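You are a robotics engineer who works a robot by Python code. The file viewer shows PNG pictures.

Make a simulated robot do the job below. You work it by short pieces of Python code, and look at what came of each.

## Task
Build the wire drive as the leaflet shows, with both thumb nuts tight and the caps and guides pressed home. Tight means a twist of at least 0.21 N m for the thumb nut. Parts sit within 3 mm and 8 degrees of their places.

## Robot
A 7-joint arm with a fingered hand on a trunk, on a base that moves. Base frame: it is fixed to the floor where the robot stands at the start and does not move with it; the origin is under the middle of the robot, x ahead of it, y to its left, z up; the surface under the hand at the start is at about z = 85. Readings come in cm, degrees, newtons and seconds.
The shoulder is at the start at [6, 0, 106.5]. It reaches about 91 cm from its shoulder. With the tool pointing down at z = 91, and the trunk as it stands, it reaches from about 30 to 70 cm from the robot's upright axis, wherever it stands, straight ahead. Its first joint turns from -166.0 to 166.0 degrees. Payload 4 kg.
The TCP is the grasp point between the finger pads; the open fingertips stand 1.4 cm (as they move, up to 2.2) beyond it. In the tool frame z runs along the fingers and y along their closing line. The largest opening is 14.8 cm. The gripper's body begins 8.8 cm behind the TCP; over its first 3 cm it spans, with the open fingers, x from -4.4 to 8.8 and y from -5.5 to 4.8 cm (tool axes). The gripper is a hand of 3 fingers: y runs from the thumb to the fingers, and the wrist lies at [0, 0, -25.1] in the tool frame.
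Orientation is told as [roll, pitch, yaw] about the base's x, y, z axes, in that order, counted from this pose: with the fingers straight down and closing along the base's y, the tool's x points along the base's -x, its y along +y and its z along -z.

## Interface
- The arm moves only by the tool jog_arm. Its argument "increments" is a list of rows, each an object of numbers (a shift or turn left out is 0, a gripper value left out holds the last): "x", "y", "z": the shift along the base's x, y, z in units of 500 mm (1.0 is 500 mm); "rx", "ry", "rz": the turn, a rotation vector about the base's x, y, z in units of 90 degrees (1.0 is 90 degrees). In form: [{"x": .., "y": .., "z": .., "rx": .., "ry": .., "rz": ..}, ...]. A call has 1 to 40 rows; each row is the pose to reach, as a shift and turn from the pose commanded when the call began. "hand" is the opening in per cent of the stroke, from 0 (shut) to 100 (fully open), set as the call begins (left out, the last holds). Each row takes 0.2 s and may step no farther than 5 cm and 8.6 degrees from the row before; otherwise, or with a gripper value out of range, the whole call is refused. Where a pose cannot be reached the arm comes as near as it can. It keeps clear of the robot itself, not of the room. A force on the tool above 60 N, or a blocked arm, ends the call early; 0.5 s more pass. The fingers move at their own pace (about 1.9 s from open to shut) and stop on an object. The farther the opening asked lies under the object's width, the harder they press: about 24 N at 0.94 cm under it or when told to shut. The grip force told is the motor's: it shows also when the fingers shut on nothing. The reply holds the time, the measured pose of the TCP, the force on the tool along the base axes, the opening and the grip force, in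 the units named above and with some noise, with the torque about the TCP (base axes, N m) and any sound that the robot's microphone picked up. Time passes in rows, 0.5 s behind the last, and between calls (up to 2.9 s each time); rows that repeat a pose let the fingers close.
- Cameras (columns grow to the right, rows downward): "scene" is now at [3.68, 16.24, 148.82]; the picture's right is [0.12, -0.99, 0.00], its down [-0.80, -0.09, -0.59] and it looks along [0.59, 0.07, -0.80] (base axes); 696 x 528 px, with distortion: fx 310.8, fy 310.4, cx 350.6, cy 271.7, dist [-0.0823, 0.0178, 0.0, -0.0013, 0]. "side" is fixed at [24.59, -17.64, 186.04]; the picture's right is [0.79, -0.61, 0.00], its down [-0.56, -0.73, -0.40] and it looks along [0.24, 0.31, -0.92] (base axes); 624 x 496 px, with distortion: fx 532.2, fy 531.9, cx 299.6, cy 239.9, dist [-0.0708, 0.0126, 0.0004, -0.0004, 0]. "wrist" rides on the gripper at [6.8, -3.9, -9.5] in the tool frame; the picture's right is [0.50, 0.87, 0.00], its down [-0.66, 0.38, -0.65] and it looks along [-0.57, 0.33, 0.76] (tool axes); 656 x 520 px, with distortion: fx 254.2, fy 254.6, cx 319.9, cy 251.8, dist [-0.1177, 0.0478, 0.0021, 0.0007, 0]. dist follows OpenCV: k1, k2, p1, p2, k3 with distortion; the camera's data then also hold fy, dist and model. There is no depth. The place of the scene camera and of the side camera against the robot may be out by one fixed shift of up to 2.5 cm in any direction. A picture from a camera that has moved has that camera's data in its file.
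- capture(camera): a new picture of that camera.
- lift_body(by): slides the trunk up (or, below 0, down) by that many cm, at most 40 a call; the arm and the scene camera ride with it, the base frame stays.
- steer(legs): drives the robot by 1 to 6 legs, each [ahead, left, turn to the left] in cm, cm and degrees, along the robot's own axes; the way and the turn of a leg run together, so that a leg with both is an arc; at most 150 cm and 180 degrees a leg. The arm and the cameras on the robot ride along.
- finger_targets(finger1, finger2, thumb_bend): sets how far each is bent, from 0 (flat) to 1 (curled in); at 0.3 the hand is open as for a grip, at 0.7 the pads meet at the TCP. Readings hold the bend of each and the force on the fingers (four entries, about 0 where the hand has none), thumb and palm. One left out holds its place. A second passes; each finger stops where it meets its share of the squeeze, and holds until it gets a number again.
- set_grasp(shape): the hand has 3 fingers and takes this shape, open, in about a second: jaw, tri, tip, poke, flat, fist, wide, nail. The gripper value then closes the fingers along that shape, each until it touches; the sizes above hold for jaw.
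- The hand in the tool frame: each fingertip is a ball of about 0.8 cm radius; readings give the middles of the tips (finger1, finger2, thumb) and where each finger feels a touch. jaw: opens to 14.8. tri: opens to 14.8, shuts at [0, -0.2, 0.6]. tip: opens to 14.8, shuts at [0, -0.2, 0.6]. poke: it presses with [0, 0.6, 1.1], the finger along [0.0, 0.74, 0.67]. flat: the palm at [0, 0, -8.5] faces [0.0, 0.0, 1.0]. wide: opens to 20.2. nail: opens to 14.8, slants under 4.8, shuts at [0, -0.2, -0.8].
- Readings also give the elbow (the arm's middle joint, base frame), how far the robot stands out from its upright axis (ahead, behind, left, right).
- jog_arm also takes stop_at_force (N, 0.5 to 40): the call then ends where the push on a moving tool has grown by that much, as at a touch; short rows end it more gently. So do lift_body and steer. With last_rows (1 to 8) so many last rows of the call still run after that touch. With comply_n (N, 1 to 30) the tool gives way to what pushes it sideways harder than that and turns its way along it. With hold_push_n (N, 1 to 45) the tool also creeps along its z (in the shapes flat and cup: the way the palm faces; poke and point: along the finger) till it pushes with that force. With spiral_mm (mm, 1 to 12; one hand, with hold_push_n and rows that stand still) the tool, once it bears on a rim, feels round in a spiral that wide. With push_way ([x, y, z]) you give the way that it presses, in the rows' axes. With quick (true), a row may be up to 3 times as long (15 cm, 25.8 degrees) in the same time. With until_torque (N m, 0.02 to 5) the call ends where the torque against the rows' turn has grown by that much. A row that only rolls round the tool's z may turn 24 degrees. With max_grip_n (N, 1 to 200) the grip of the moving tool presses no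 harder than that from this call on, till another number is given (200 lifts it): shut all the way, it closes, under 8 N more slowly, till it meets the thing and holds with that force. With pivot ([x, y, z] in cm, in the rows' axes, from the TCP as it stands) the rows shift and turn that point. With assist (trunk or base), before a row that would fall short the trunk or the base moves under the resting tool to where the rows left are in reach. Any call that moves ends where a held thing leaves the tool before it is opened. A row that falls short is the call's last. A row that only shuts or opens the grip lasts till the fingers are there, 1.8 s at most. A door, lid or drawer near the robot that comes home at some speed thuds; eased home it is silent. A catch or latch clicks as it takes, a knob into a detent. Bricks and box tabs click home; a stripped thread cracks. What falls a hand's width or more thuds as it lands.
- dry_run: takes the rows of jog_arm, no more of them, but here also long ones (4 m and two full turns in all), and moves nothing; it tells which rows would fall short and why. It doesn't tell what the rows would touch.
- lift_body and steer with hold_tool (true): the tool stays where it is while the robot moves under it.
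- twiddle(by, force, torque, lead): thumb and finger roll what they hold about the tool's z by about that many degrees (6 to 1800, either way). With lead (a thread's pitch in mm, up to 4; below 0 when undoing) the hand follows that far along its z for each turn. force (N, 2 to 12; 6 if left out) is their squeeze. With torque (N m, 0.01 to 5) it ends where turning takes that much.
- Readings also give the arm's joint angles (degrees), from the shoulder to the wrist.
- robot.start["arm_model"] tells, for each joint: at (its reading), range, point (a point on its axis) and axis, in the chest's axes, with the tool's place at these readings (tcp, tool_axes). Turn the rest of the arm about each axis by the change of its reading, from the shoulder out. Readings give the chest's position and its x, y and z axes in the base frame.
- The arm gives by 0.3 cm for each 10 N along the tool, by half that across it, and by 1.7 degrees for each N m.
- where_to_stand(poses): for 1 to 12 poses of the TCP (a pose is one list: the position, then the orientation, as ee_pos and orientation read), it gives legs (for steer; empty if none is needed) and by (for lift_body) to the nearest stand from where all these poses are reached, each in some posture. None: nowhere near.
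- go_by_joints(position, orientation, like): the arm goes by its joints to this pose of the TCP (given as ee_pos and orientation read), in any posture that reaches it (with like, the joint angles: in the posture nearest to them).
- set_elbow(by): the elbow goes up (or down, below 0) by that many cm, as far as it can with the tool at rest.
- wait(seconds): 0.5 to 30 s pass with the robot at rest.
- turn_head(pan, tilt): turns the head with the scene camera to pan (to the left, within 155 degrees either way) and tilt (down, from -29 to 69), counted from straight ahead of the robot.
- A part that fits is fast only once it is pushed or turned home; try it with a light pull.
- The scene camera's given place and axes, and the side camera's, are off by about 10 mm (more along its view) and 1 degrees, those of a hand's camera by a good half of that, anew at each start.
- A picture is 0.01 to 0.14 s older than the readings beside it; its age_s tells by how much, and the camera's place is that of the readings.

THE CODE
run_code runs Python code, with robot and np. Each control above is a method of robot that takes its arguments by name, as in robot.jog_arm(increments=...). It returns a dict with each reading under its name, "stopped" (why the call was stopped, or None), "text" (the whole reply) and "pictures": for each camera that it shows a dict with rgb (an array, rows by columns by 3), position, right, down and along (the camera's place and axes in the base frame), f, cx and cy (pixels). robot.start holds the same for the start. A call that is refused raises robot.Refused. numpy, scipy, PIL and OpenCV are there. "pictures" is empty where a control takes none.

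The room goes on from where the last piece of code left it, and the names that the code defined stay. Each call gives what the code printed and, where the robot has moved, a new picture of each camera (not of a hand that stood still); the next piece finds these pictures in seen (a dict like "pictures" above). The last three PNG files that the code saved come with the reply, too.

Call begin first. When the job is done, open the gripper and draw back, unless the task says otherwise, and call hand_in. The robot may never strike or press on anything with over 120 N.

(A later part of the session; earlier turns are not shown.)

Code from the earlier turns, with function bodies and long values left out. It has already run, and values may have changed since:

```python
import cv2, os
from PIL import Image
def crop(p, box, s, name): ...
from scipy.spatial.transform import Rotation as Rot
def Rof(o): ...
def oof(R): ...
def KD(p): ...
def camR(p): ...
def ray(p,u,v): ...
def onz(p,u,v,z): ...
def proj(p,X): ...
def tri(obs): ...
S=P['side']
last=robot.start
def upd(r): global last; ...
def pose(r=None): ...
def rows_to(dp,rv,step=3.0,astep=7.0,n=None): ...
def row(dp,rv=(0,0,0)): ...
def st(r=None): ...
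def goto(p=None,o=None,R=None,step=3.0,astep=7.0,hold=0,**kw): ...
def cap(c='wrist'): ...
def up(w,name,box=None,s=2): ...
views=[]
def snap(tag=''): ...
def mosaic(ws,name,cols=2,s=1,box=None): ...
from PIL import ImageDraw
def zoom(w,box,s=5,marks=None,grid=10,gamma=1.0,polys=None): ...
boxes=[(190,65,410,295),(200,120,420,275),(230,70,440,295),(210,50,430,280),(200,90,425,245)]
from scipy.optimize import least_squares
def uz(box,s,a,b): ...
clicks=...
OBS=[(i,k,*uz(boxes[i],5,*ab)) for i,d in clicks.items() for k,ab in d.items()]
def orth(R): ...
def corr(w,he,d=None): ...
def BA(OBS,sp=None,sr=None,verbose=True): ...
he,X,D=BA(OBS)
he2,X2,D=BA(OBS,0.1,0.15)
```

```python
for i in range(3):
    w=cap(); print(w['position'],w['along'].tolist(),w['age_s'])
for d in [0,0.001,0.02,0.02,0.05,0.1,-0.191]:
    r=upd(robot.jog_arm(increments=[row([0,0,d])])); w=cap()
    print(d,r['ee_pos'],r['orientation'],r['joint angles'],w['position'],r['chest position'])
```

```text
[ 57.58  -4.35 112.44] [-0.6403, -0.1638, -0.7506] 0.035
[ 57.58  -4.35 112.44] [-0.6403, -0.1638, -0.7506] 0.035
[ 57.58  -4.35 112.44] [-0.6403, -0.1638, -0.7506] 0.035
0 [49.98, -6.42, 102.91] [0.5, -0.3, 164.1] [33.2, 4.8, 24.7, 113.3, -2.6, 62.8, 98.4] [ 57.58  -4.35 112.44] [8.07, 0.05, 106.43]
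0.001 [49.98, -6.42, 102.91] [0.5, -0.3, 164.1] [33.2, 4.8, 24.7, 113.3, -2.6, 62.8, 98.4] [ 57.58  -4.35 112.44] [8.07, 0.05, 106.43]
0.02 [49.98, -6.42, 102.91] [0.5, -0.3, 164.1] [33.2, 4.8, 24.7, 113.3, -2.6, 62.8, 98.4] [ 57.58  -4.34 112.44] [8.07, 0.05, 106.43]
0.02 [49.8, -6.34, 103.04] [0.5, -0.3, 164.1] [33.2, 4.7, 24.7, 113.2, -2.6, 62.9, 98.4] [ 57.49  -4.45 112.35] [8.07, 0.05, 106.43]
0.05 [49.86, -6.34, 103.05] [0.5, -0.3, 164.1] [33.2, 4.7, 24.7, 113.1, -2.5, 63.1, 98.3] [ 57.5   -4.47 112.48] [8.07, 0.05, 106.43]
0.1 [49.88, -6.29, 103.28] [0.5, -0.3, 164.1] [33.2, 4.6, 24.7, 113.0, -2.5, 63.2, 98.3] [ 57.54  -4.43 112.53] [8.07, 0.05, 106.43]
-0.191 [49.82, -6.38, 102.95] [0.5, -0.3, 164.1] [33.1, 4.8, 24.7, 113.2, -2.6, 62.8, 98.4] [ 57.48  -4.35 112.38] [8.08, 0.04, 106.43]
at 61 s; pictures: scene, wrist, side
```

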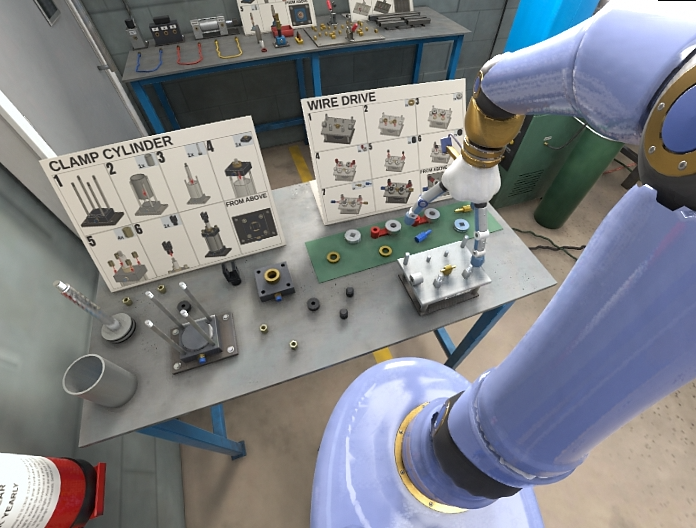

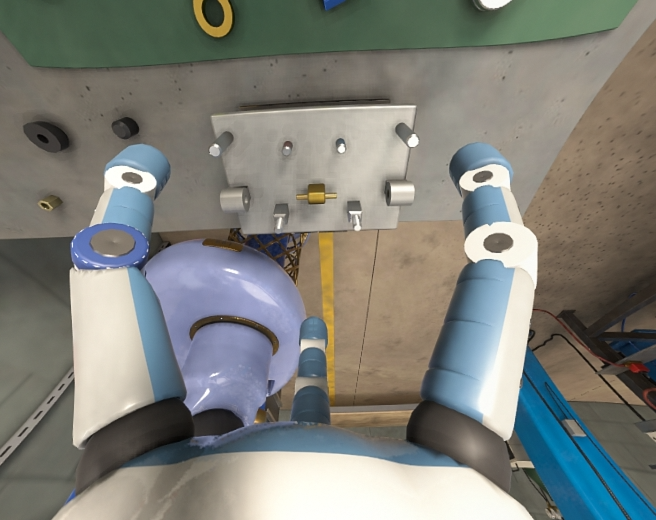

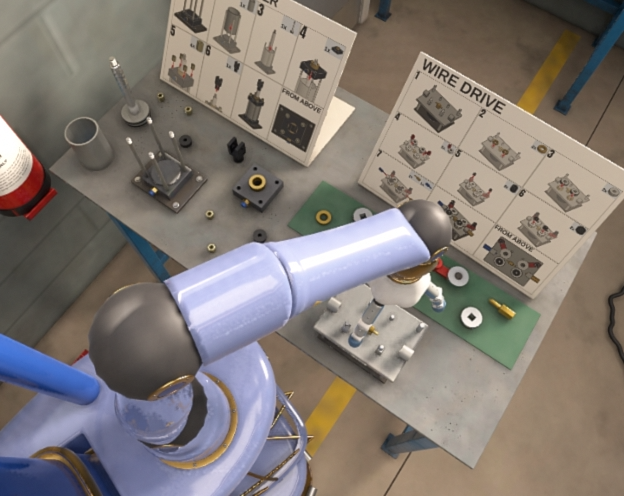

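```python
CMD=[np.array([49.87,-6.35,102.97]),Rof([0.4,-0.35,164.1])]
LOG=[]
def jog(rows,**kw):
    r=upd(robot.jog_arm(increments=rows,**kw))
    l=rows[-1]
    if r['stopped'] is None and not any(k in kw for k in ('hold_push_n','comply_n')):
        CMD[0]=CMD[0]+50*np.array([l['x'],l['y'],l['z']])
        CMD[1]=Rot.from_rotvec(90*np.array([l['rx'],l['ry'],l['rz']]),degrees=True).as_matrix()@CMD[1]
    else:
        CMD[0],CMD[1]=pose(r)
    LOG.append((CMD[0].copy(),CMD[1].copy(),{k:v for k,v in r.items() if k!='pictures'}))
    return r
def mv(p=None,o=None,R=None,step=3.0,astep=7.0,hold=0,quiet=False,**kw):
    p0,Rc=CMD
    p=p0 if p is None else np.array(p,float)
    if R is None: R=Rc if o is None else Rof(o)
    rv=Rot.from_matrix(R@Rc.T).as_rotvec(degrees=True)
    rows=rows_to(p-p0,rv,step,astep); rows+= [rows[-1]]*hold
    assert len(rows)<=40
    r=jog(rows,**kw)
    if not quiet: st()
    return r
def rel(d,**kw): return mv(CMD[0]+np.array(d,float),**kw)
def snap(tag=''):
    r=upd(robot.wait(seconds=0.5))
    w=dict(cap()); w['ee']=np.array(r['ee_pos']); w['ori']=np.array(r['orientation']); w['tag']=tag; w['r']={k:v for k,v in r.items() if k!='pictures'}
    w['cmd']=(CMD[0].copy(),CMD[1].copy()); w['i']=len(views)
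    views.append(w); return w
def Rtilt(yaw,tilt):
    h=np.radians(yaw+30); ax=np.array([-np.sin(h),np.cos(h),0])
    return Rot.from_rotvec(ax*tilt,degrees=True).as_matrix()@Rof([0,0,yaw])
for p,yaw,tilt in [((48,-7,104),164,35),((52,-6,116),164,0),((48,-7,104),-106,30),((48,-7,104),-46,20),((42,-8,102),-16,-20)]:
    mv(p,R=Rtilt(yaw,tilt)); w=snap('cal')
    print(w['i'],'ee-cmd',w['ee']-CMD[0],Rot.from_matrix(Rof(w['ori'])@CMD[1].T).as_rotvec(degrees=True),w['r']['joint angles'])
def autobox(w,pts,m=12):
    uv=proj(corr(w,he2),pts); return tuple(int(a) for a in (*(uv.min(0)-m),*(uv.max(0)+m)))
PP=np.array([v for k,v in X2.items() if k!='ring2'])
bx={}
for i,nm in zip([5,6,7],'abc'):
    bx[i]=autobox(views[i],PP); print(i,bx[i]); zoom(views[i],bx[i],5,grid=0).save(nm+'.png')
```

```text
t 62.9 pos [48.0, -7.06, 104.1] ori [-19.6, 30.2, 158.7] F [-0.1, -0.4, -0.5] T [0.04, -0.01, -0.02] w 14.68 gf 0.0 stop None
5 ee-cmd [-0.01 -0.07  0.1 ] [ 0.13 -0.39  0.03] [32.0, -16.8, 3.4, 141.2, 43.9, 36.2, 45.6]
t 64.9 pos [52.12, -6.24, 116.07] ori [0.1, 0.3, 163.8] F [0.4, 0.1, 0.0] T [-0.03, 0.0, 0.0] w 14.68 gf 0.1 stop None
6 ee-cmd [ 0.12 -0.22  0.05] [-0.08 -0.29 -0.2 ] [33.7, 4.3, 26.5, 90.2, -2.0, 85.6, 99.0]
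t 68.7 pos [47.89, -6.98, 104.0] ori [-16.7, 26.1, -109.7] F [0.1, 0.3, -0.6] T [0.0, -0.01, 0.02] w 14.68 gf 0.0 stop None
7 ee-cmd [-0.11 -0.02 -0.03] [0.47 0.31 0.21] [48.5, 15.3, 24.7, 105.0, 17.5, 80.9, -13.3]
t 71.3 pos [47.94, -7.0, 103.95] ori [-10.5, 17.3, -47.6] F [0.3, -0.4, 0.2] T [0.01, 0.01, 0.0] w 14.68 gf 0.1 stop None
8 ee-cmd [-0.06 -0.02 -0.04] [-0.    0.11 -0.11] [39.7, 17.9, 33.3, 99.5, -6.3, 85.5, -48.2]
t 73.8 pos [42.21, -8.04, 102.08] ori [9.8, -17.2, -17.7] F [0.4, 0.0, 0.8] T [0.0, -0.06, 0.01] w 14.68 gf 0.0 stop None
9 ee-cmd [ 0.16 -0.02  0.09] [-0.52  0.3  -0.31] [47.3, -19.5, 16.9, 140.3, 26.3, 46.8, -120.5]
5 (220, 161, 408, 306)
6 (238, 94, 388, 206)
7 (241, 127, 388, 315)
at 74 s; pictures: scene, wrist, side, a.png, b.png, c.png
```

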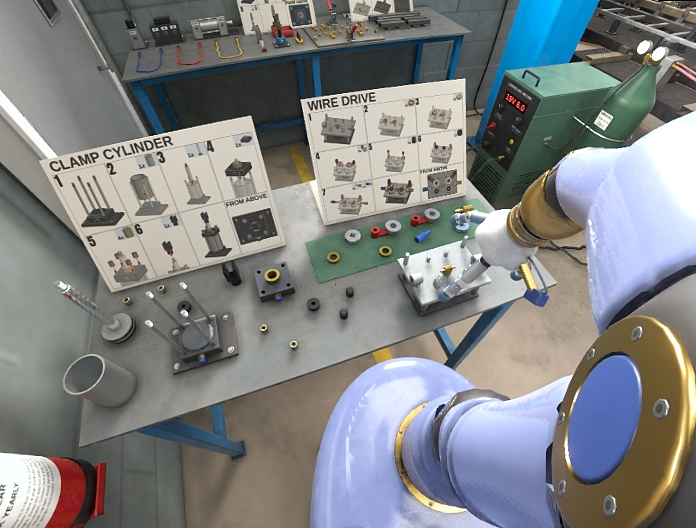

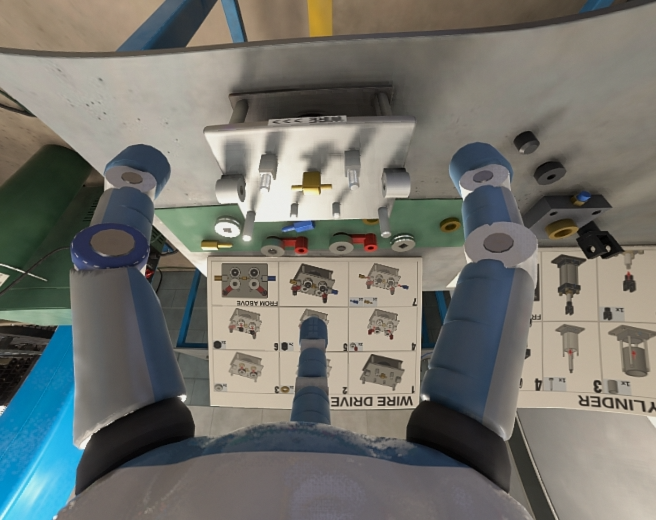

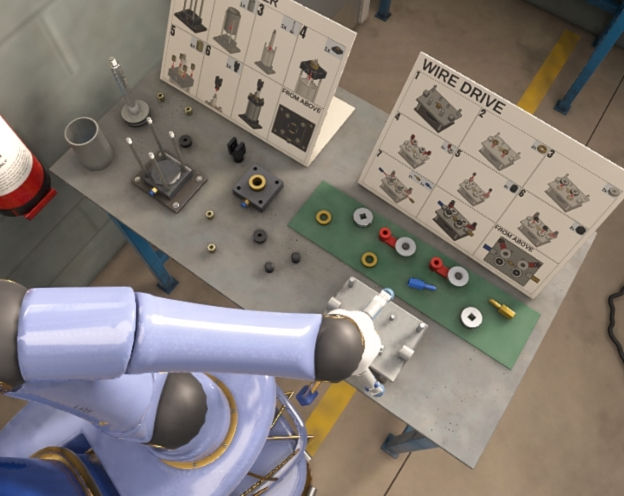

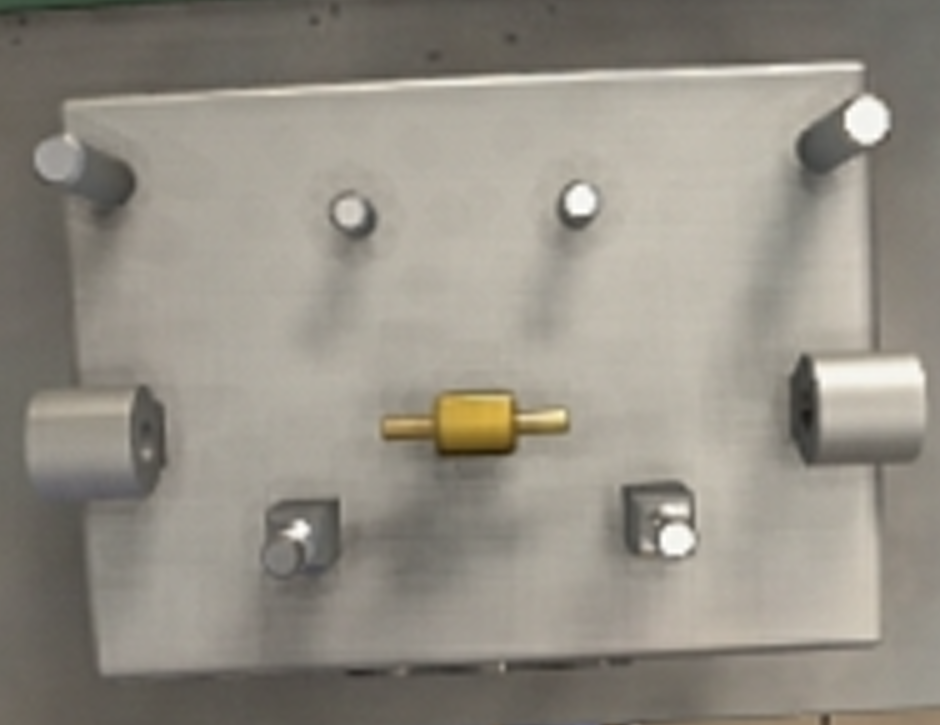

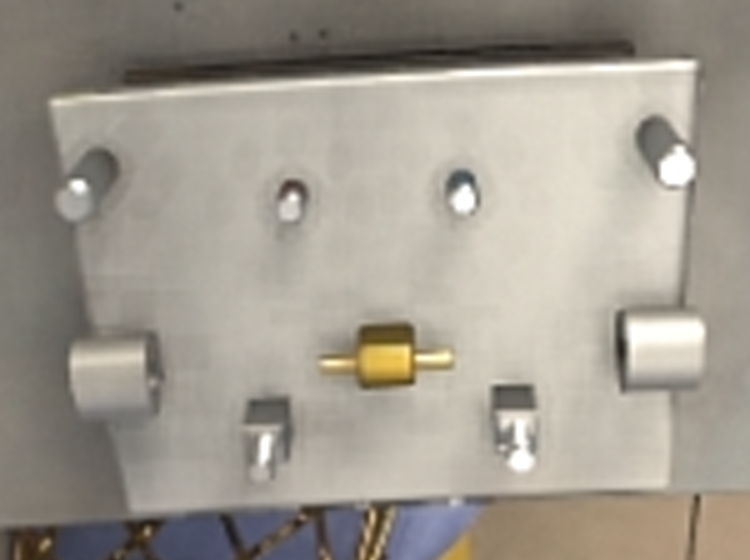

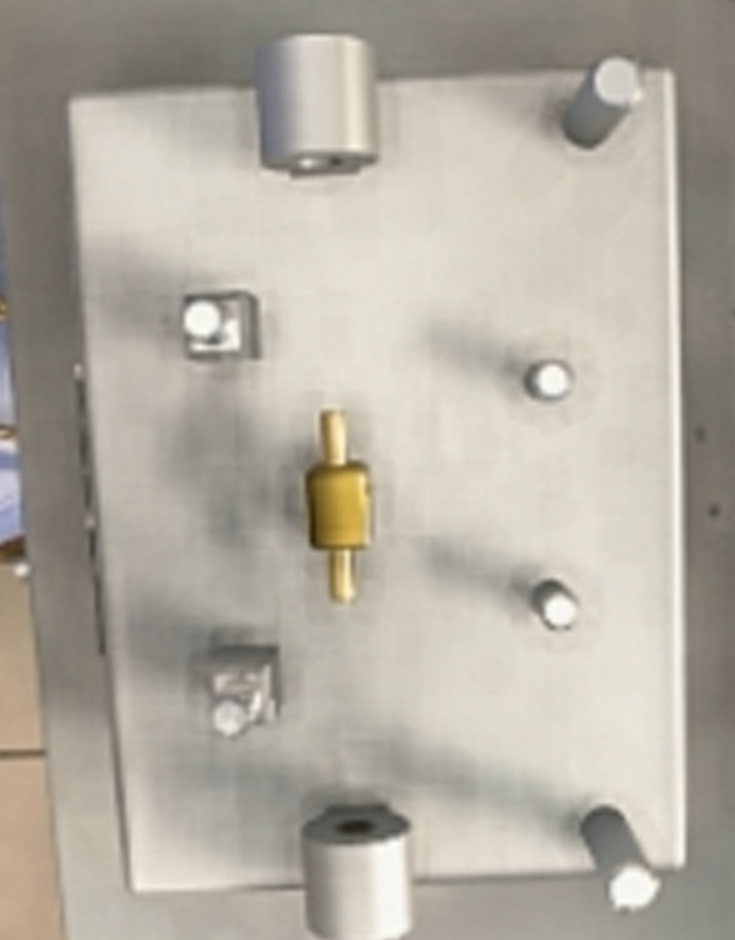

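```python
for i,nm in zip([8,9],'de'):
    bx[i]=autobox(views[i],PP); print(i,bx[i]); zoom(views[i],bx[i],5,grid=0).save(nm+'.png')
```

```text
8 (203, 89, 427, 300)
9 (191, 113, 426, 251)
at 74 s; pictures: d.png, e.png
```

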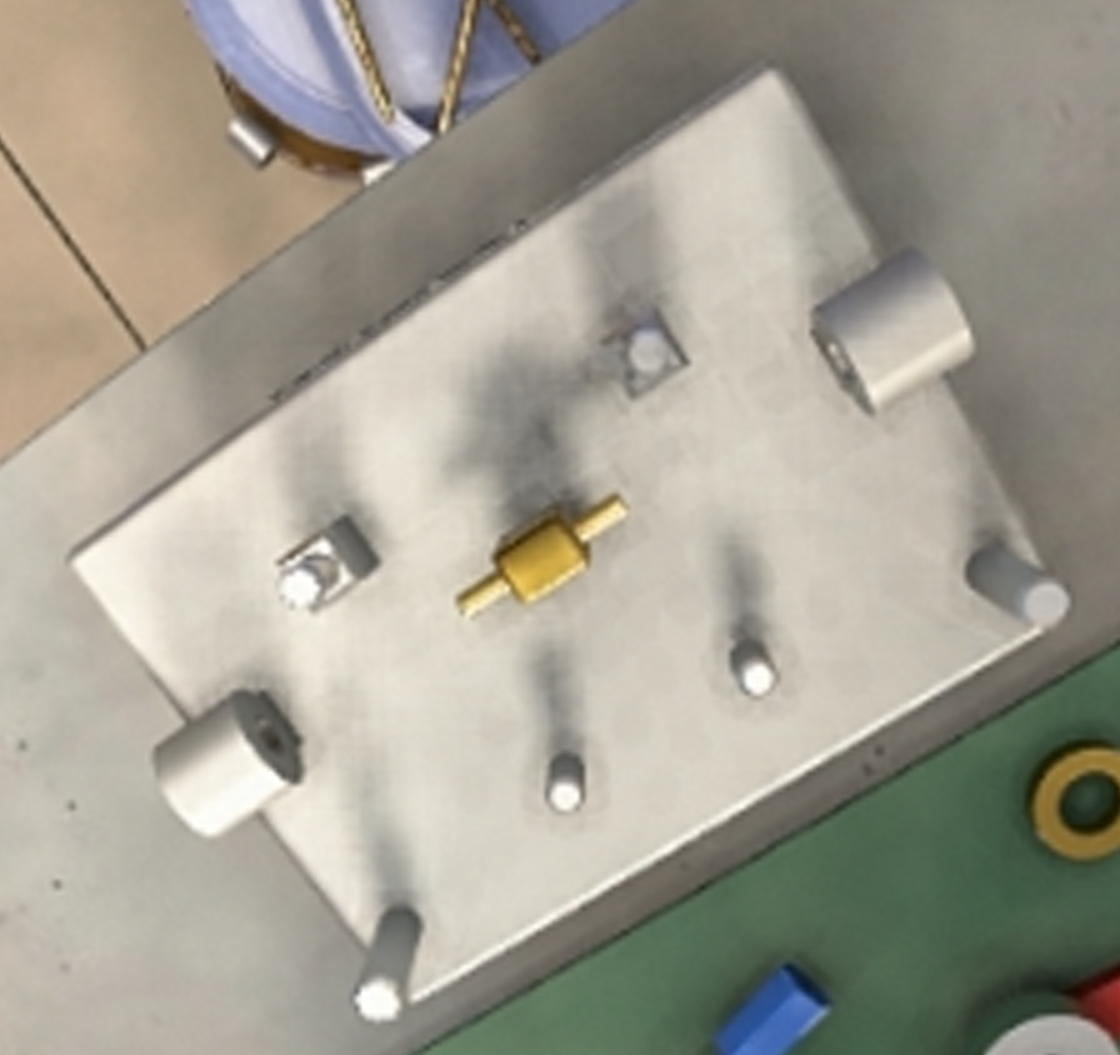

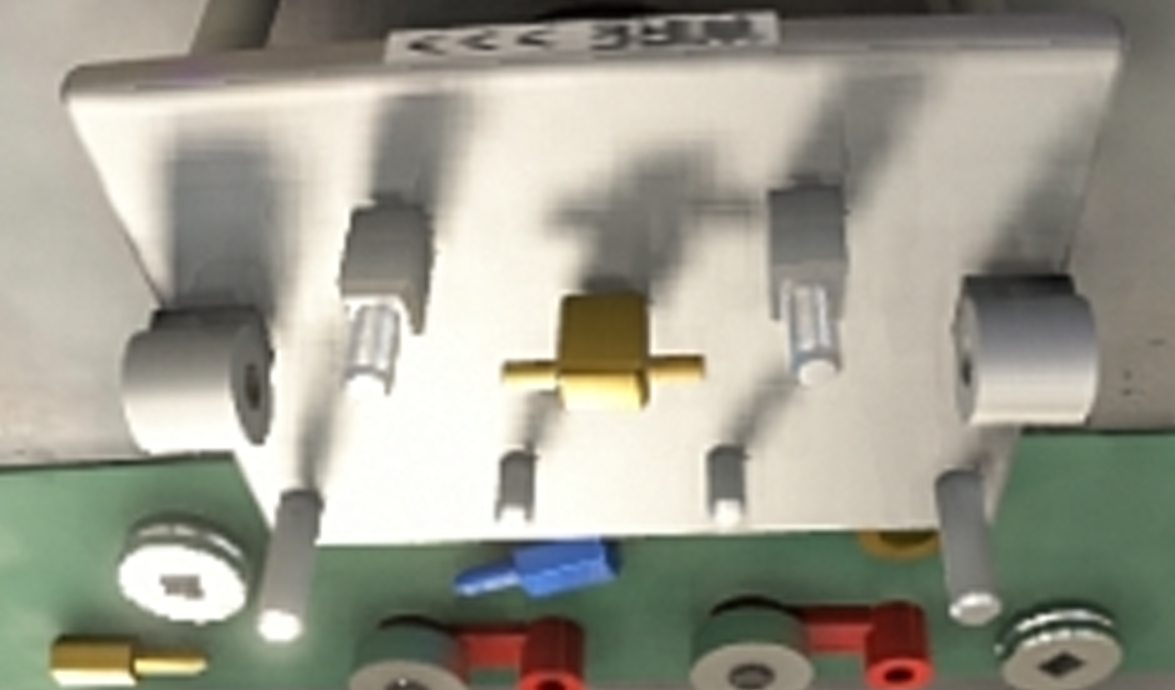

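```python
cl2={5:dict(postL=(59,159),postR=(867,119),pinL=(349,212),pinR=(579,201),shL=(284,557),shR=(676,540),cBL=(65,103),cBR=(862,66),cFL=(101,675),cFR=(880,638)),
6:dict(postL=(73,203),postR=(677,168),pinL=(289,208),pinR=(463,199),shL=(262,467),shR=(521,458),cBL=(50,101),cBR=(697,62),cFL=(131,511),cFR=(668,486)),
7:dict(postL=(616,80),postR=(633,888),pinL=(549,379),pinR=(558,608),shL=(202,317),shR=(229,716),cFL=(71,99),cBL=(673,71),cFR=(134,891),cBR=(685,865),hRi=(354,827)),
8:dict(postL=(1045,602),postR=(378,1000),pinL=(757,678),pinR=(564,793),shL=(646,352),shR=(299,587),cFL=(772,67),cFR=(70,563)),
9:dict(postR=(281,625),postL=(974,605),pinR=(513,513),pinL=(727,511),shR=(368,383),shL=(816,372))}
OBS+=[(i,k,*uz(bx[i],5,*ab)) for i,d in cl2.items() for k,ab in d.items()]
he2,X2,D=BA(OBS,0.06,0.12)
for k,v in X2.items(): print(k,v)
AM=robot.start['arm_model']
def fk(r,dq=np.zeros(7)):
    q=np.array(r['joint angles'])+dq
    R=np.eye(3);t=np.zeros(3)
    for j in range(7):
        a=np.array(AM['axis'][j]);a/=np.linalg.norm(a);p=np.array(AM['point'][j])
        Rj=Rot.from_rotvec(a*(q[j]-AM['at'][j]),degrees=True).as_matrix()
        t=t+R@(p-Rj@p); R=R@Rj
    p=R@np.array(AM['tcp'])+t; Rt=R@orth(np.array(AM['tool_axes']).T)
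    Cx=orth(np.array(r['chest axes']).T)
    return np.array(r['chest position'])+Cx@p, Cx@Rt
for w in views:
    p,R=fk(w['r']); Rc=orth(camR(w))
    print(w['i'] if 'i' in w else '', 'ee-fk',w['ee']-p,Rot.from_matrix(Rof(w['ori'])@R.T).as_rotvec(degrees=True),'cam in fk',R.T@(w['position']-p),Rot.from_matrix(R.T@Rc).as_euler('xyz',degrees=True), (w['cmd'][0]-p,Rot.from_matrix(w['cmd'][1]@R.T).as_rotvec(degrees=True)) if 'cmd' in w else '', w['r']['chest position'])
```

```text
rms px 0.24098248118172905 he [ 0.5   0.06 -0.75  0.17 -0.03  0.11] sd [0.06 0.07 0.16 0.1  0.16 0.23]
[[ 0.05  0.04  0.02 -0.02 -0.07  0.17]
 [-0.09 -0.02  0.02  0.07 -0.02 -0.13]
 [-0.   -0.05 -0.07 -0.02  0.04  0.05]
 [ 0.05  0.06  0.05  0.07  0.02  0.03]
 [-0.06  0.01 -0.07  0.01 -0.03 -0.  ]
 [ 0.03 -0.01 -0.06 -0.07 -0.08 -0.04]
 [ 0.01 -0.03 -0.02 -0.09  0.02 -0.02]
 [-0.    0.02 -0.    0.08  0.1   0.01]
 [ 0.04  0.01  0.03 -0.03 -0.03 -0.09]
 [-0.03 -0.02  0.11  0.02 -0.17  0.  ]]
cBL [51.6   2.63 91.26]
cBR [ 56.25 -12.95  91.24]
cFL [40.27 -0.72 91.34]
cFR [ 44.93 -16.37  91.29]
hRi [ 49.14 -13.26  92.83]
pinL [50.68 -3.85 92.86]
pinR [51.93 -8.04 92.84]
postL [50.26  1.22 94.63]
postR [ 54.36 -12.51  94.66]
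ring2 [57.99  3.95 86.43]
shL [44.4  -4.38 94.98]
shR [ 46.37 -11.05  94.95]
 ee-fk [ 0.05 -0.07  0.09] [-0.03 -0.07 -0.06] cam in fk [ 6.88 -3.88 -9.5 ] [-40.85   0.04  60.09]  [8.07, 0.05, 106.43]
 ee-fk [-0.01  0.   -0.03] [ 0.01 -0.06  0.03] cam in fk [ 6.65 -3.85 -9.47] [-40.77   0.07  59.97]  [8.07, 0.05, 106.43]
 ee-fk [-0.    0.09  0.08] [ 0.05  0.04 -0.15] cam in fk [ 6.8  -3.91 -9.6 ] [-40.8   -0.05  60.02]  [8.07, 0.05, 106.43]
 ee-fk [-0.08 -0.01  0.01] [ 0.01 -0.06 -0.11] cam in fk [ 6.66 -3.88 -9.51] [-40.89  -0.05  60.07]  [8.07, 0.05, 106.43]
 ee-fk [ 0.1  -0.17  0.04] [-0.16 -0.05 -0.14] cam in fk [ 6.83 -3.86 -9.64] [-40.84   0.02  60.04]  [8.07, 0.05, 106.43]
5 ee-fk [-0.07 -0.13  0.05] [-0.03  0.08 -0.11] cam in fk [ 6.79 -3.91 -9.63] [-40.82  -0.1   60.09] (array([-0.06, -0.06, -0.05]), array([-0.17,  0.47, -0.14])) [8.06, 0.05, 106.43]
6 ee-fk [-0.06 -0.2  -0.01] [ 0.04  0.05 -0.09] cam in fk [ 6.77 -3.83 -9.48] [-40.92  -0.23  60.05] (array([-0.18,  0.02, -0.06]), array([0.12, 0.34, 0.11])) [8.07, 0.05, 106.43]
7 ee-fk [-0.11 -0.07 -0.05] [0.1  0.06 0.2 ] cam in fk [ 6.74 -3.91 -9.57] [-40.8   -0.01  59.97] (array([-0.  , -0.05, -0.02]), array([-0.38, -0.25, -0.01])) [8.07, 0.04, 106.41]
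8 ee-fk [-0.16 -0.07 -0.03] [ 0.01 -0.08  0.04] cam in fk [ 6.83 -3.98 -9.47] [-40.75  -0.02  59.93] (array([-0.1 , -0.05,  0.01]), array([ 0.01, -0.19,  0.15])) [8.07, 0.04, 106.41]
9 ee-fk [0.02 0.14 0.02] [-0.1  -0.05  0.09] cam in fk [ 6.85 -3.84 -9.4 ] [-40.88  -0.05  59.86] (array([-0.14,  0.16, -0.07]), array([ 0.42, -0.35,  0.4 ])) [8.09, -0.09, 106.54]
at 74 s; pictures: none, as the robot has not moved
```

```python
CH=np.array([8.05,0.0,106.48])
def fk(r=None):
    r=r or last
    q=np.array(r['joint angles'])
    R=np.eye(3);t=np.zeros(3)
    for j in range(7):
        a=np.array(AM['axis'][j]);a/=np.linalg.norm(a);p=np.array(AM['point'][j])
        Rj=Rot.from_rotvec(a*(q[j]-AM['at'][j]),degrees=True).as_matrix()
        t=t+R@(p-Rj@p); R=R@Rj
    p=R@np.array(AM['tcp'])+t; Rt=R@orth(np.array(AM['tool_axes']).T)
    Cx=orth(np.array(r['chest axes']).T)
    c=np.array(r['chest position']); 
    c=np.where(np.abs(c-CH)<0.25,CH,c)
    return c+Cx@p, Cx@Rt
n0=len(views)
for p,yaw,tilt in [((54,12,100),-16,10),((58,0,99),-16,10),((62,-13,99),-16,10),((62,-10,99),-106,10),((58,6,99),74,10),((46,15,99),-16,10)]:
    mv(p,R=Rtilt(yaw,tilt)); w=snap('mat'); print(w['i'],w['r']['chest position'],w['r']['chest axes'],w['r']['joint angles'])
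mosaic(views[n0:],'a.png',2,1,(0,0,656,360))
```

```text
t 76.4 pos [53.84, 12.22, 100.04] ori [-5.2, 8.8, -16.4] F [0.1, -0.6, 0.5] T [-0.01, -0.02, -0.02] w 14.68 gf 0.0 stop None
10 [8.11, -0.09, 106.52] [[1.0, 0.0, -0.0001], [0.0, 1.0, -0.0001], [0.0001, 0.0001, 1.0]] [20.0, 29.2, 49.8, 96.1, -20.2, 75.6, -39.2]
t 78.4 pos [58.07, -0.0, 99.13] ori [-5.1, 8.8, -16.3] F [0.3, -0.4, 0.1] T [-0.04, -0.03, -0.02] w 14.68 gf 0.0 stop None
11 [8.11, -0.1, 106.52] [[1.0, 0.0, -0.0001], [0.0, 1.0, 0.0], [0.0001, 0.0, 1.0]] [30.5, 32.3, 45.1, 91.3, -23.4, 76.9, -54.4]
t 80.3 pos [62.05, -12.89, 99.11] ori [-5.1, 8.8, -16.3] F [0.5, 0.7, 0.2] T [0.01, 0.01, 0.03] w 14.68 gf 0.1 stop None
12 [8.06, -0.06, 106.34] [[1.0, 0.0, -0.0001], [0.0, 1.0, 0.0], [0.0001, 0.0, 1.0]] [37.6, 40.5, 41.2, 76.3, -28.4, 83.0, -69.2]
t 83.8 pos [62.08, -9.93, 99.05] ori [-5.3, 8.8, -106.5] F [-0.1, 0.6, 0.3] T [0.0, -0.02, 0.0] w 14.68 gf 0.2 stop None
13 [8.06, -0.06, 106.36] [[1.0, 0.0, -0.0001], [0.0, 1.0, 0.0], [0.0001, 0.0, 1.0]] [34.7, 32.8, 27.2, 83.8, -5.3, 70.9, 7.1]
t 89.9 pos [58.01, 6.06, 99.14] ori [-5.4, 8.8, 73.6] F [-1.1, 0.3, 0.3] T [0.04, -0.01, 0.0] w 14.68 gf 0.0 stop None
14 [8.06, -0.04, 106.29] [[1.0, 0.0, -0.0001], [0.0, 1.0, -0.0002], [0.0001, 0.0002, 1.0]] [-67.9, 47.3, -82.4, 101.8, 40.2, 69.9, 172.6]
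t 91.7 pos [55.03, 8.29, 98.98] ori [-5.4, 8.8, 51.1] F [0.1, -0.4, -0.2] T [0.0, 0.0, -0.01] w 14.68 gf 0.0 stop None
15 [8.13, -0.09, 105.76] [[1.0, 0.0, -0.0001], [0.0, 1.0, -0.0002], [0.0001, 0.0002, 1.0]] [-62.1, 91.2, -121.3, 102.5, 74.6, 114.7, 172.5]
at 92 s; pictures: scene, wrist, side, a.png
```

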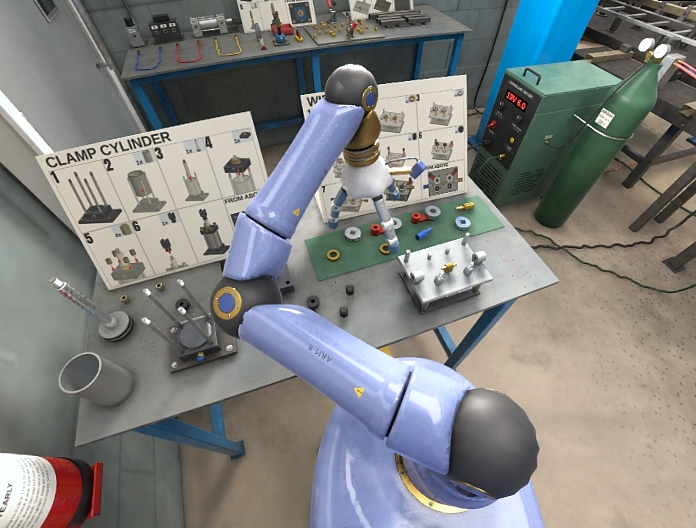

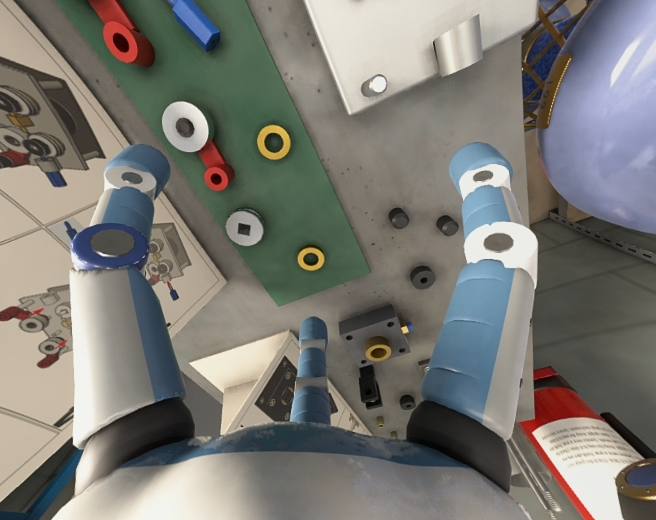

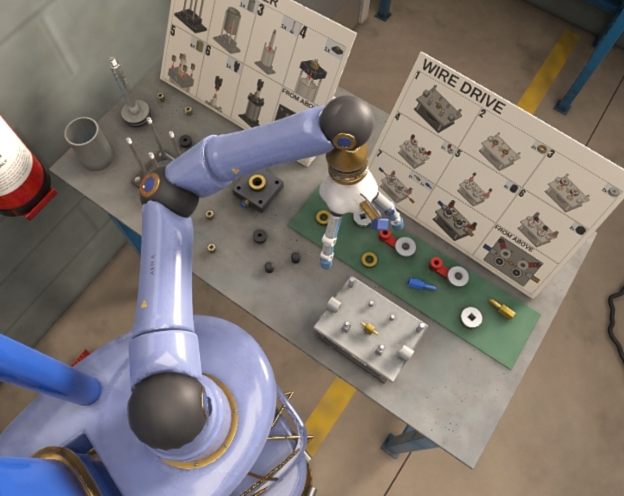

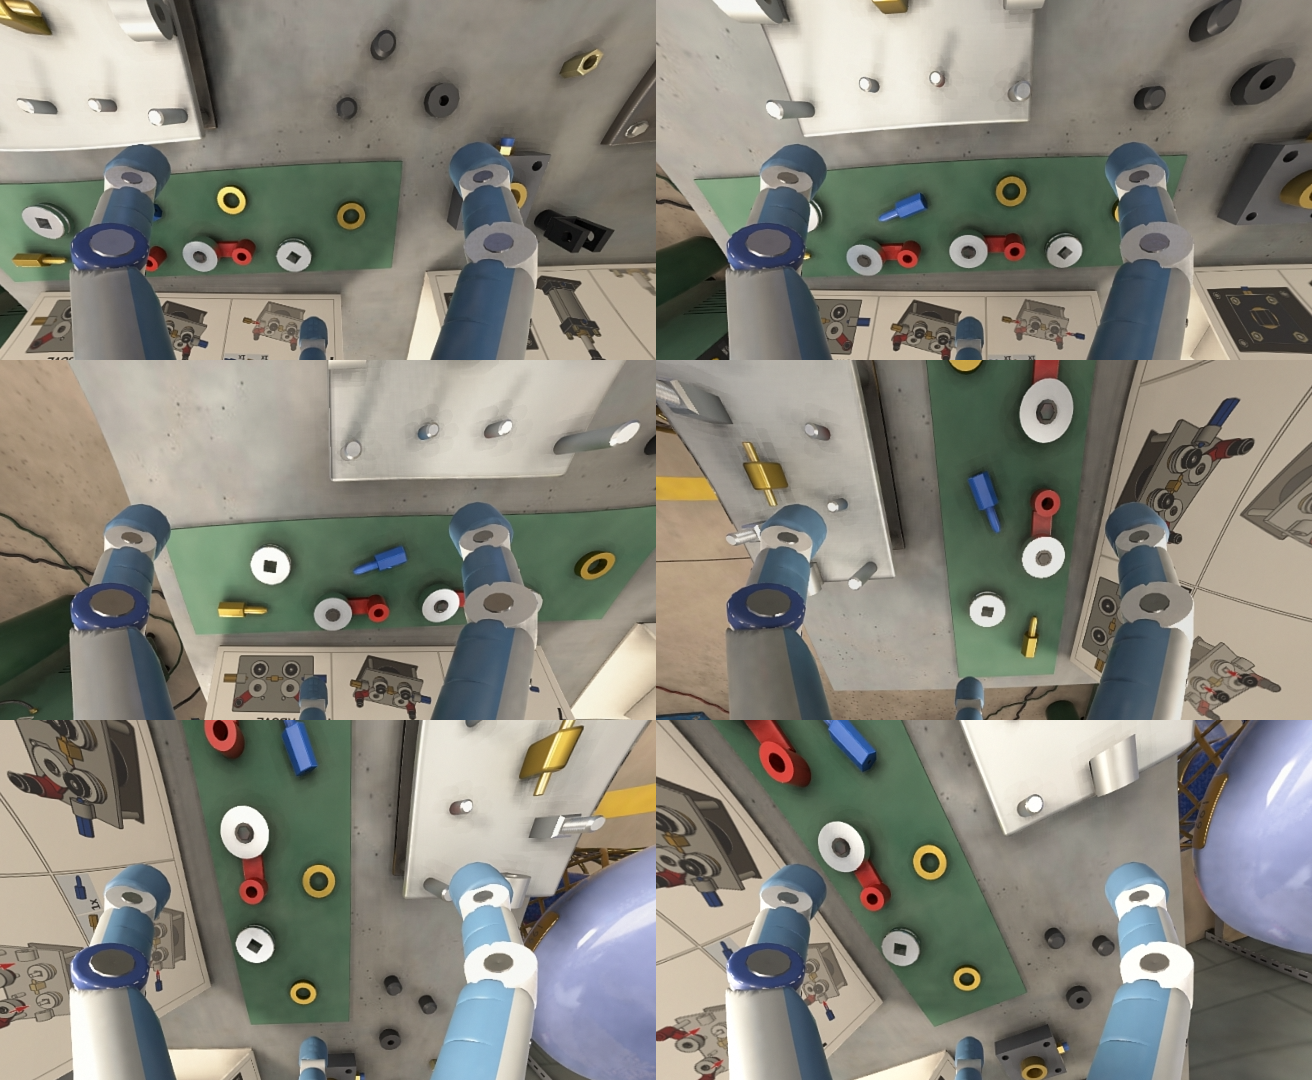

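```python
print(last['text']); print(LOG[-1][2]['text'])
s1=seen['side']['rgb']; s0=S['rgb']
mosaic([s0[40:300,40:340],s1[40:300,40:340]],'a.png',2,2.2)
```

```text
time: 92.2
ee_pos: [55.01, 8.26, 98.99]
orientation: [-5.3, 8.8, 51.0]
ft_force: [0.3, 0.4, -0.5]
mean force: [0.49, 0.45, -0.31]
wrist_torque: [0.01, -0.02, -0.02]
grip_width: 14.68
grip_force: 0.0
shape: jaw
bend: [0.3, 0.3, 0.3]
finger forces: [0.0, 0.1, 0.1, 0.0, 0.0, 0.1]
fingertips: [[7.16, 4.05, 0.6], [-7.09, 4.12, 0.55], [0.01, -8.16, 0.56]]
joint angles: [-62.1, 91.2, -121.3, 102.5, 74.6, 114.7, 172.5]
elbow: [32.36, 28.09, 106.58]
trunk travel left (down, up): [-49.1, 9.9]
robot x, y, heading: [8.21, 0.12, -0.2]
stands out: [54.6, 32.3, 36.1, 26.1]
chest position: [8.13, -0.09, 105.76]
chest axes: [[1.0, 0.0, -0.0001], [0.0, 1.0, -0.0002], [0.0001, 0.0002, 1.0]]
head pan, tilt: [-3.1, 54.9]
time: 91.7
ee_pos: [55.03, 8.29, 98.98]
orientation: [-5.4, 8.8, 51.1]
ft_force: [0.1, -0.4, -0.2]
wrist_torque: [0.0, 0.0, -0.01]
grip_width: 14.68
grip_force: 0.0
shape: jaw
bend: [0.3, 0.3, 0.3]
finger forces: [0.0, 0.1, 0.0, 0.1, 0.1, 0.0]
fingertips: [[7.16, 4.05, 0.6], [-7.09, 4.12, 0.55], [0.01, -8.16, 0.56]]
joint angles: [-62.2, 91.4, -121.4, 102.5, 74.6, 114.7, 172.5]
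elbow: [32.4, 28.17, 106.6]
out of reach, approached as far as the arm can: row 4 (row 4: joint 6, 7 at its end (1 is at the shoulder); short by 0.8 cm and 5.0 degrees)
joints allow a turn about the tool's z of: [0.0, -360.0]
trunk travel left (down, up): [-50.0, 9.0]
robot x, y, heading: [8.21, 0.12, -0.2]
stands out: [54.7, 32.3, 36.1, 26.1]
chest position: [8.13, -0.1, 105.76]
chest axes: [[1.0, 0.0001, -0.0002], [-0.0001, 1.0, -0.0001], [0.0002, 0.0001, 1.0]]
head pan, tilt: [-3.1, 54.9]
at 92 s; pictures: a.png
```

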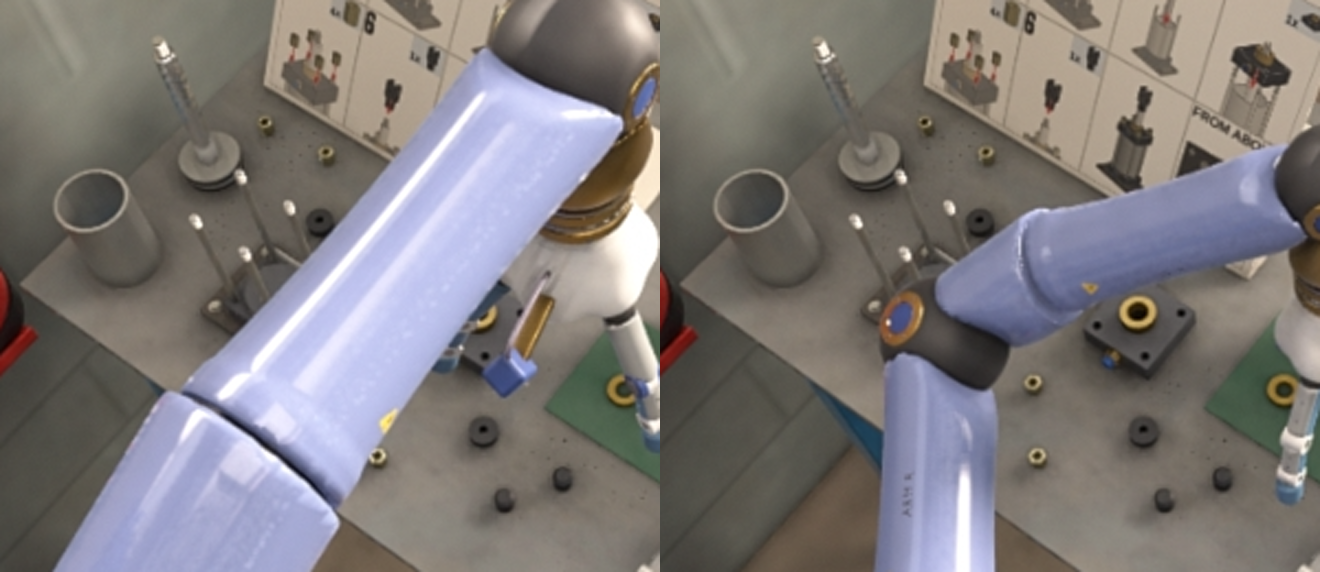

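```python
CMD[0],CMD[1]=pose()
def st(r=None):
    r=r or last
    extra=[l for l in r['text'].split('\n') if not any(l.startswith(k) for k in ('time','ee_pos','orientation','ft_force','wrist_torque','grip_','shape','bend','finger','joint angles','elbow','trunk','robot x','stands','chest','head','joints allow'))]
    print('t',r['time'],'pos',r['ee_pos'],'ori',r['orientation'],'F',r['ft_force'],'T',r['wrist_torque'],'w',r['grip_width'],'gf',r['grip_force'],'q7',r['joint angles'][6],'elb',r['elbow'][2],'stop',r['stopped'],extra)
def mv(p=None,o=None,R=None,step=3.0,astep=7.0,hold=0,quiet=False,**kw):
    p0,Rc=CMD
    p=p0 if p is None else np.array(p,float)
    if R is None: R=Rc if o is None else Rof(o)
    rv=Rot.from_matrix(R@Rc.T).as_rotvec(degrees=True)
    az=lambda a:np.degrees(np.arctan2(a[1],a[0]-14))
    q7=last['joint angles'][6]-rv[2]+(az(p)-az(p0))
    assert abs(q7)<160 or abs(q7)<abs(last['joint angles'][6]), ('joint 7 would be',q7)
    rows=rows_to(p-p0,rv,step,astep); rows+= [rows[-1]]*hold
    assert len(rows)<=40
    r=jog(rows,**kw)
    if 'out of reach' in r['text']:
        CMD[0],CMD[1]=pose(r); st(); raise RuntimeError('out of reach')
    if not quiet: st()
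    return r
r=mv([55,6,108],[0,0,120]); print(r['joint angles'],r['elbow'])
r=mv([55,6,108],[0,0,-150]); print(r['joint angles'],r['elbow'])
r=upd(robot.set_elbow(by=35)); print(r['text'])
```

```text
t 94.6 pos [54.9, 5.82, 108.13] ori [-0.1, -0.1, 119.8] F [-0.2, 0.0, -0.3] T [0.02, 0.02, -0.01] w 14.68 gf 0.0 q7 112.4 elb 126.22 stop None []
[-66.1, 53.7, -104.9, 95.9, 52.1, 98.4, 112.4] [28.17, 22.73, 126.22]
t 97.6 pos [54.85, 5.92, 108.2] ori [0.1, -0.1, -150.0] F [-0.2, 0.9, -0.5] T [0.03, 0.01, 0.01] w 14.68 gf 0.1 q7 36.1 elb 132.76 stop None []
[-69.5, 35.8, -89.9, 95.9, 35.8, 85.1, 36.1] [24.4, 17.39, 132.76]
time: 98.9
ee_pos: [54.87, 5.93, 108.21]
orientation: [0.1, 0.0, -149.9]
ft_force: [0.2, 0.2, -0.3]
wrist_torque: [0.03, -0.02, -0.03]
grip_width: 14.68
grip_force: 0.1
shape: jaw
bend: [0.3, 0.3, 0.3]
finger forces: [0.0, 0.0, 0.0, 0.1, 0.0, 0.0]
fingertips: [[7.16, 4.05, 0.6], [-7.09, 4.12, 0.55], [0.01, -8.16, 0.56]]
joint angles: [-56.5, 15.8, -58.3, 95.8, 13.6, 76.2, 56.0]
elbow: [22.57, 7.42, 137.53]
out of reach, approached as far as the arm can: row 1
trunk travel left (down, up): [-49.1, 9.9]
robot x, y, heading: [8.21, 0.12, -0.2]
stands out: [55.9, 32.3, 32.8, 26.1]
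chest position: [8.05, -0.11, 105.65]
chest axes: [[1.0, 0.0, 0.0], [0.0, 1.0, 0.0001], [0.0, -0.0001, 1.0]]
head pan, tilt: [-3.1, 54.9]
at 99 s; pictures: scene, wrist, side
```

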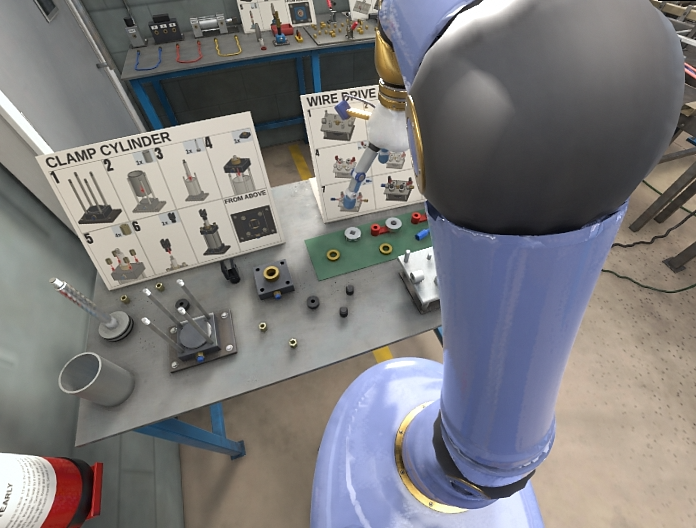

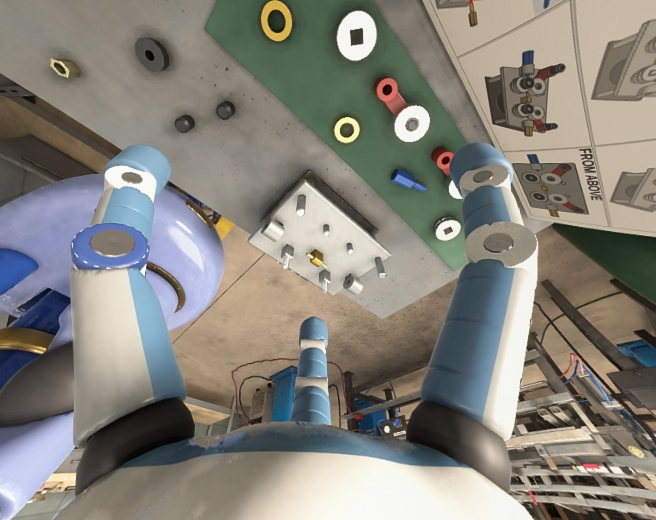

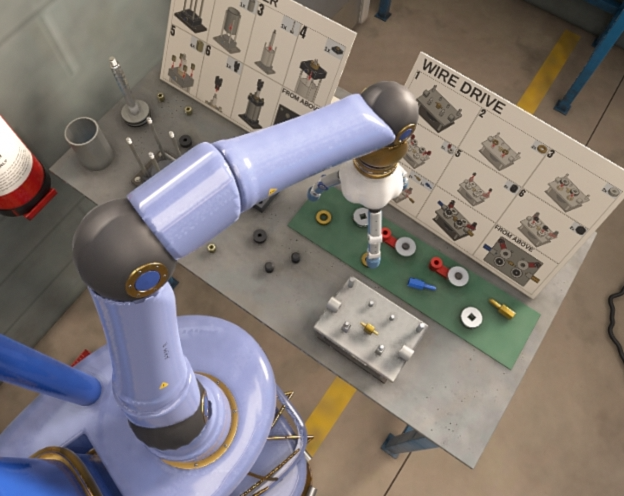

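```python
mv([48,5,116],[0,0,-90])
print(last['joint angles'])
r=upd(robot.go_by_joints(position=[48,5,116],orientation=[0,0,-60],like=[20,3,28,98,-2,80,-10])); print(r['text'])
CMD[0],CMD[1]=np.array([48,5,116.]),Rof([0,0,-60])
```

```text
t 101.0 pos [47.79, 5.2, 116.22] ori [0.3, 0.1, -90.2] F [0.1, 0.9, 0.3] T [0.0, -0.01, 0.01] w 14.68 gf 0.1 q7 13.3 elb 139.38 stop None []
[-61.5, -5.6, -48.7, 96.7, -4.1, 86.7, 13.3]
time: 103.4
ee_pos: [48.05, 5.16, 115.97]
orientation: [0.1, -0.1, -59.8]
ft_force: [0.9, -0.1, 0.3]
wrist_torque: [-0.01, 0.0, 0.03]
grip_width: 14.68
grip_force: 0.0
shape: jaw
bend: [0.3, 0.3, 0.3]
finger forces: [0.0, 0.1, 0.0, 0.1, 0.0, 0.0]
fingertips: [[7.16, 4.05, 0.6], [-7.09, 4.12, 0.55], [0.01, -8.16, 0.56]]
joint angles: [1.8, -3.2, 9.7, 96.7, 0.5, 86.3, -22.3]
elbow: [15.82, 0.68, 139.2]
trunk travel left (down, up): [-49.1, 9.9]
robot x, y, heading: [8.21, 0.12, -0.2]
stands out: [48.3, 32.3, 32.8, 26.1]
chest position: [8.06, -0.1, 105.64]
chest axes: [[1.0, 0.0, -0.0001], [0.0, 1.0, 0.0], [0.0001, 0.0, 1.0]]
head pan, tilt: [-3.1, 54.9]
at 103 s; pictures: scene, wrist, side
```

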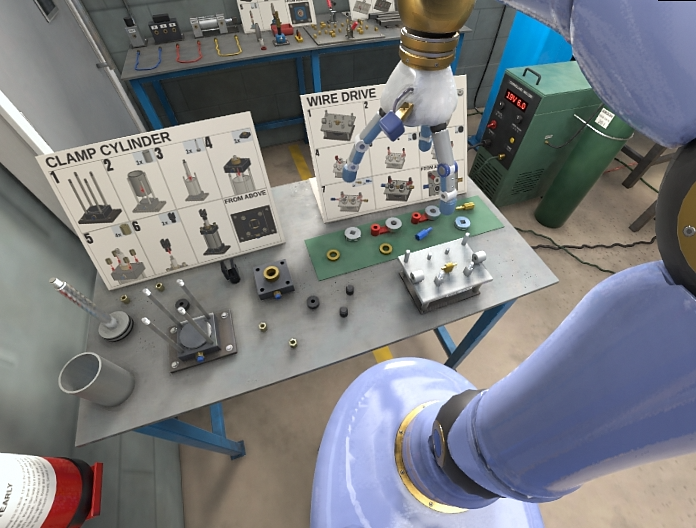

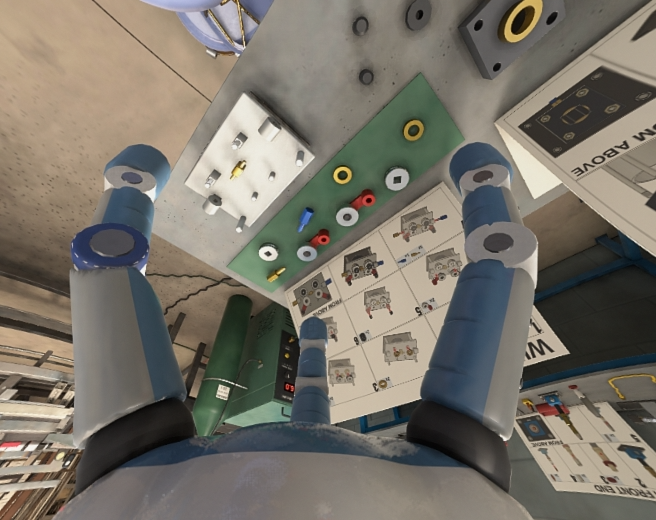

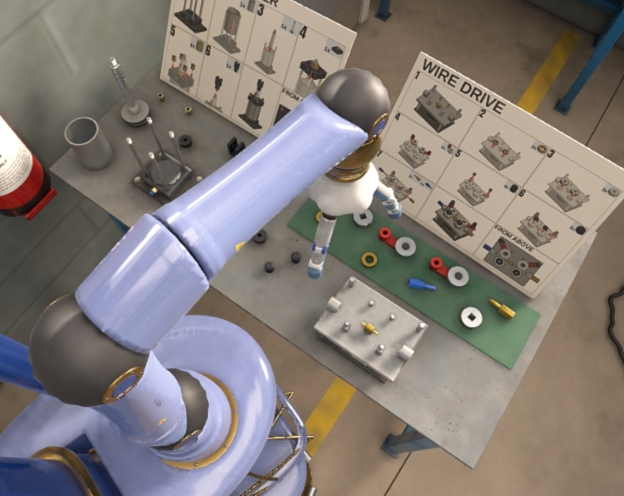

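```python
bx[10]=(170,20,470,290); bx[12]=(200,50,520,290); bx[14]=(200,70,480,340)
for i,nm in zip([10,12,14],'abc'): zoom(views[i],bx[i],4,grid=0).save(nm+'.png')
```

```text
at 103 s; pictures: a.png, b.png, c.png
```

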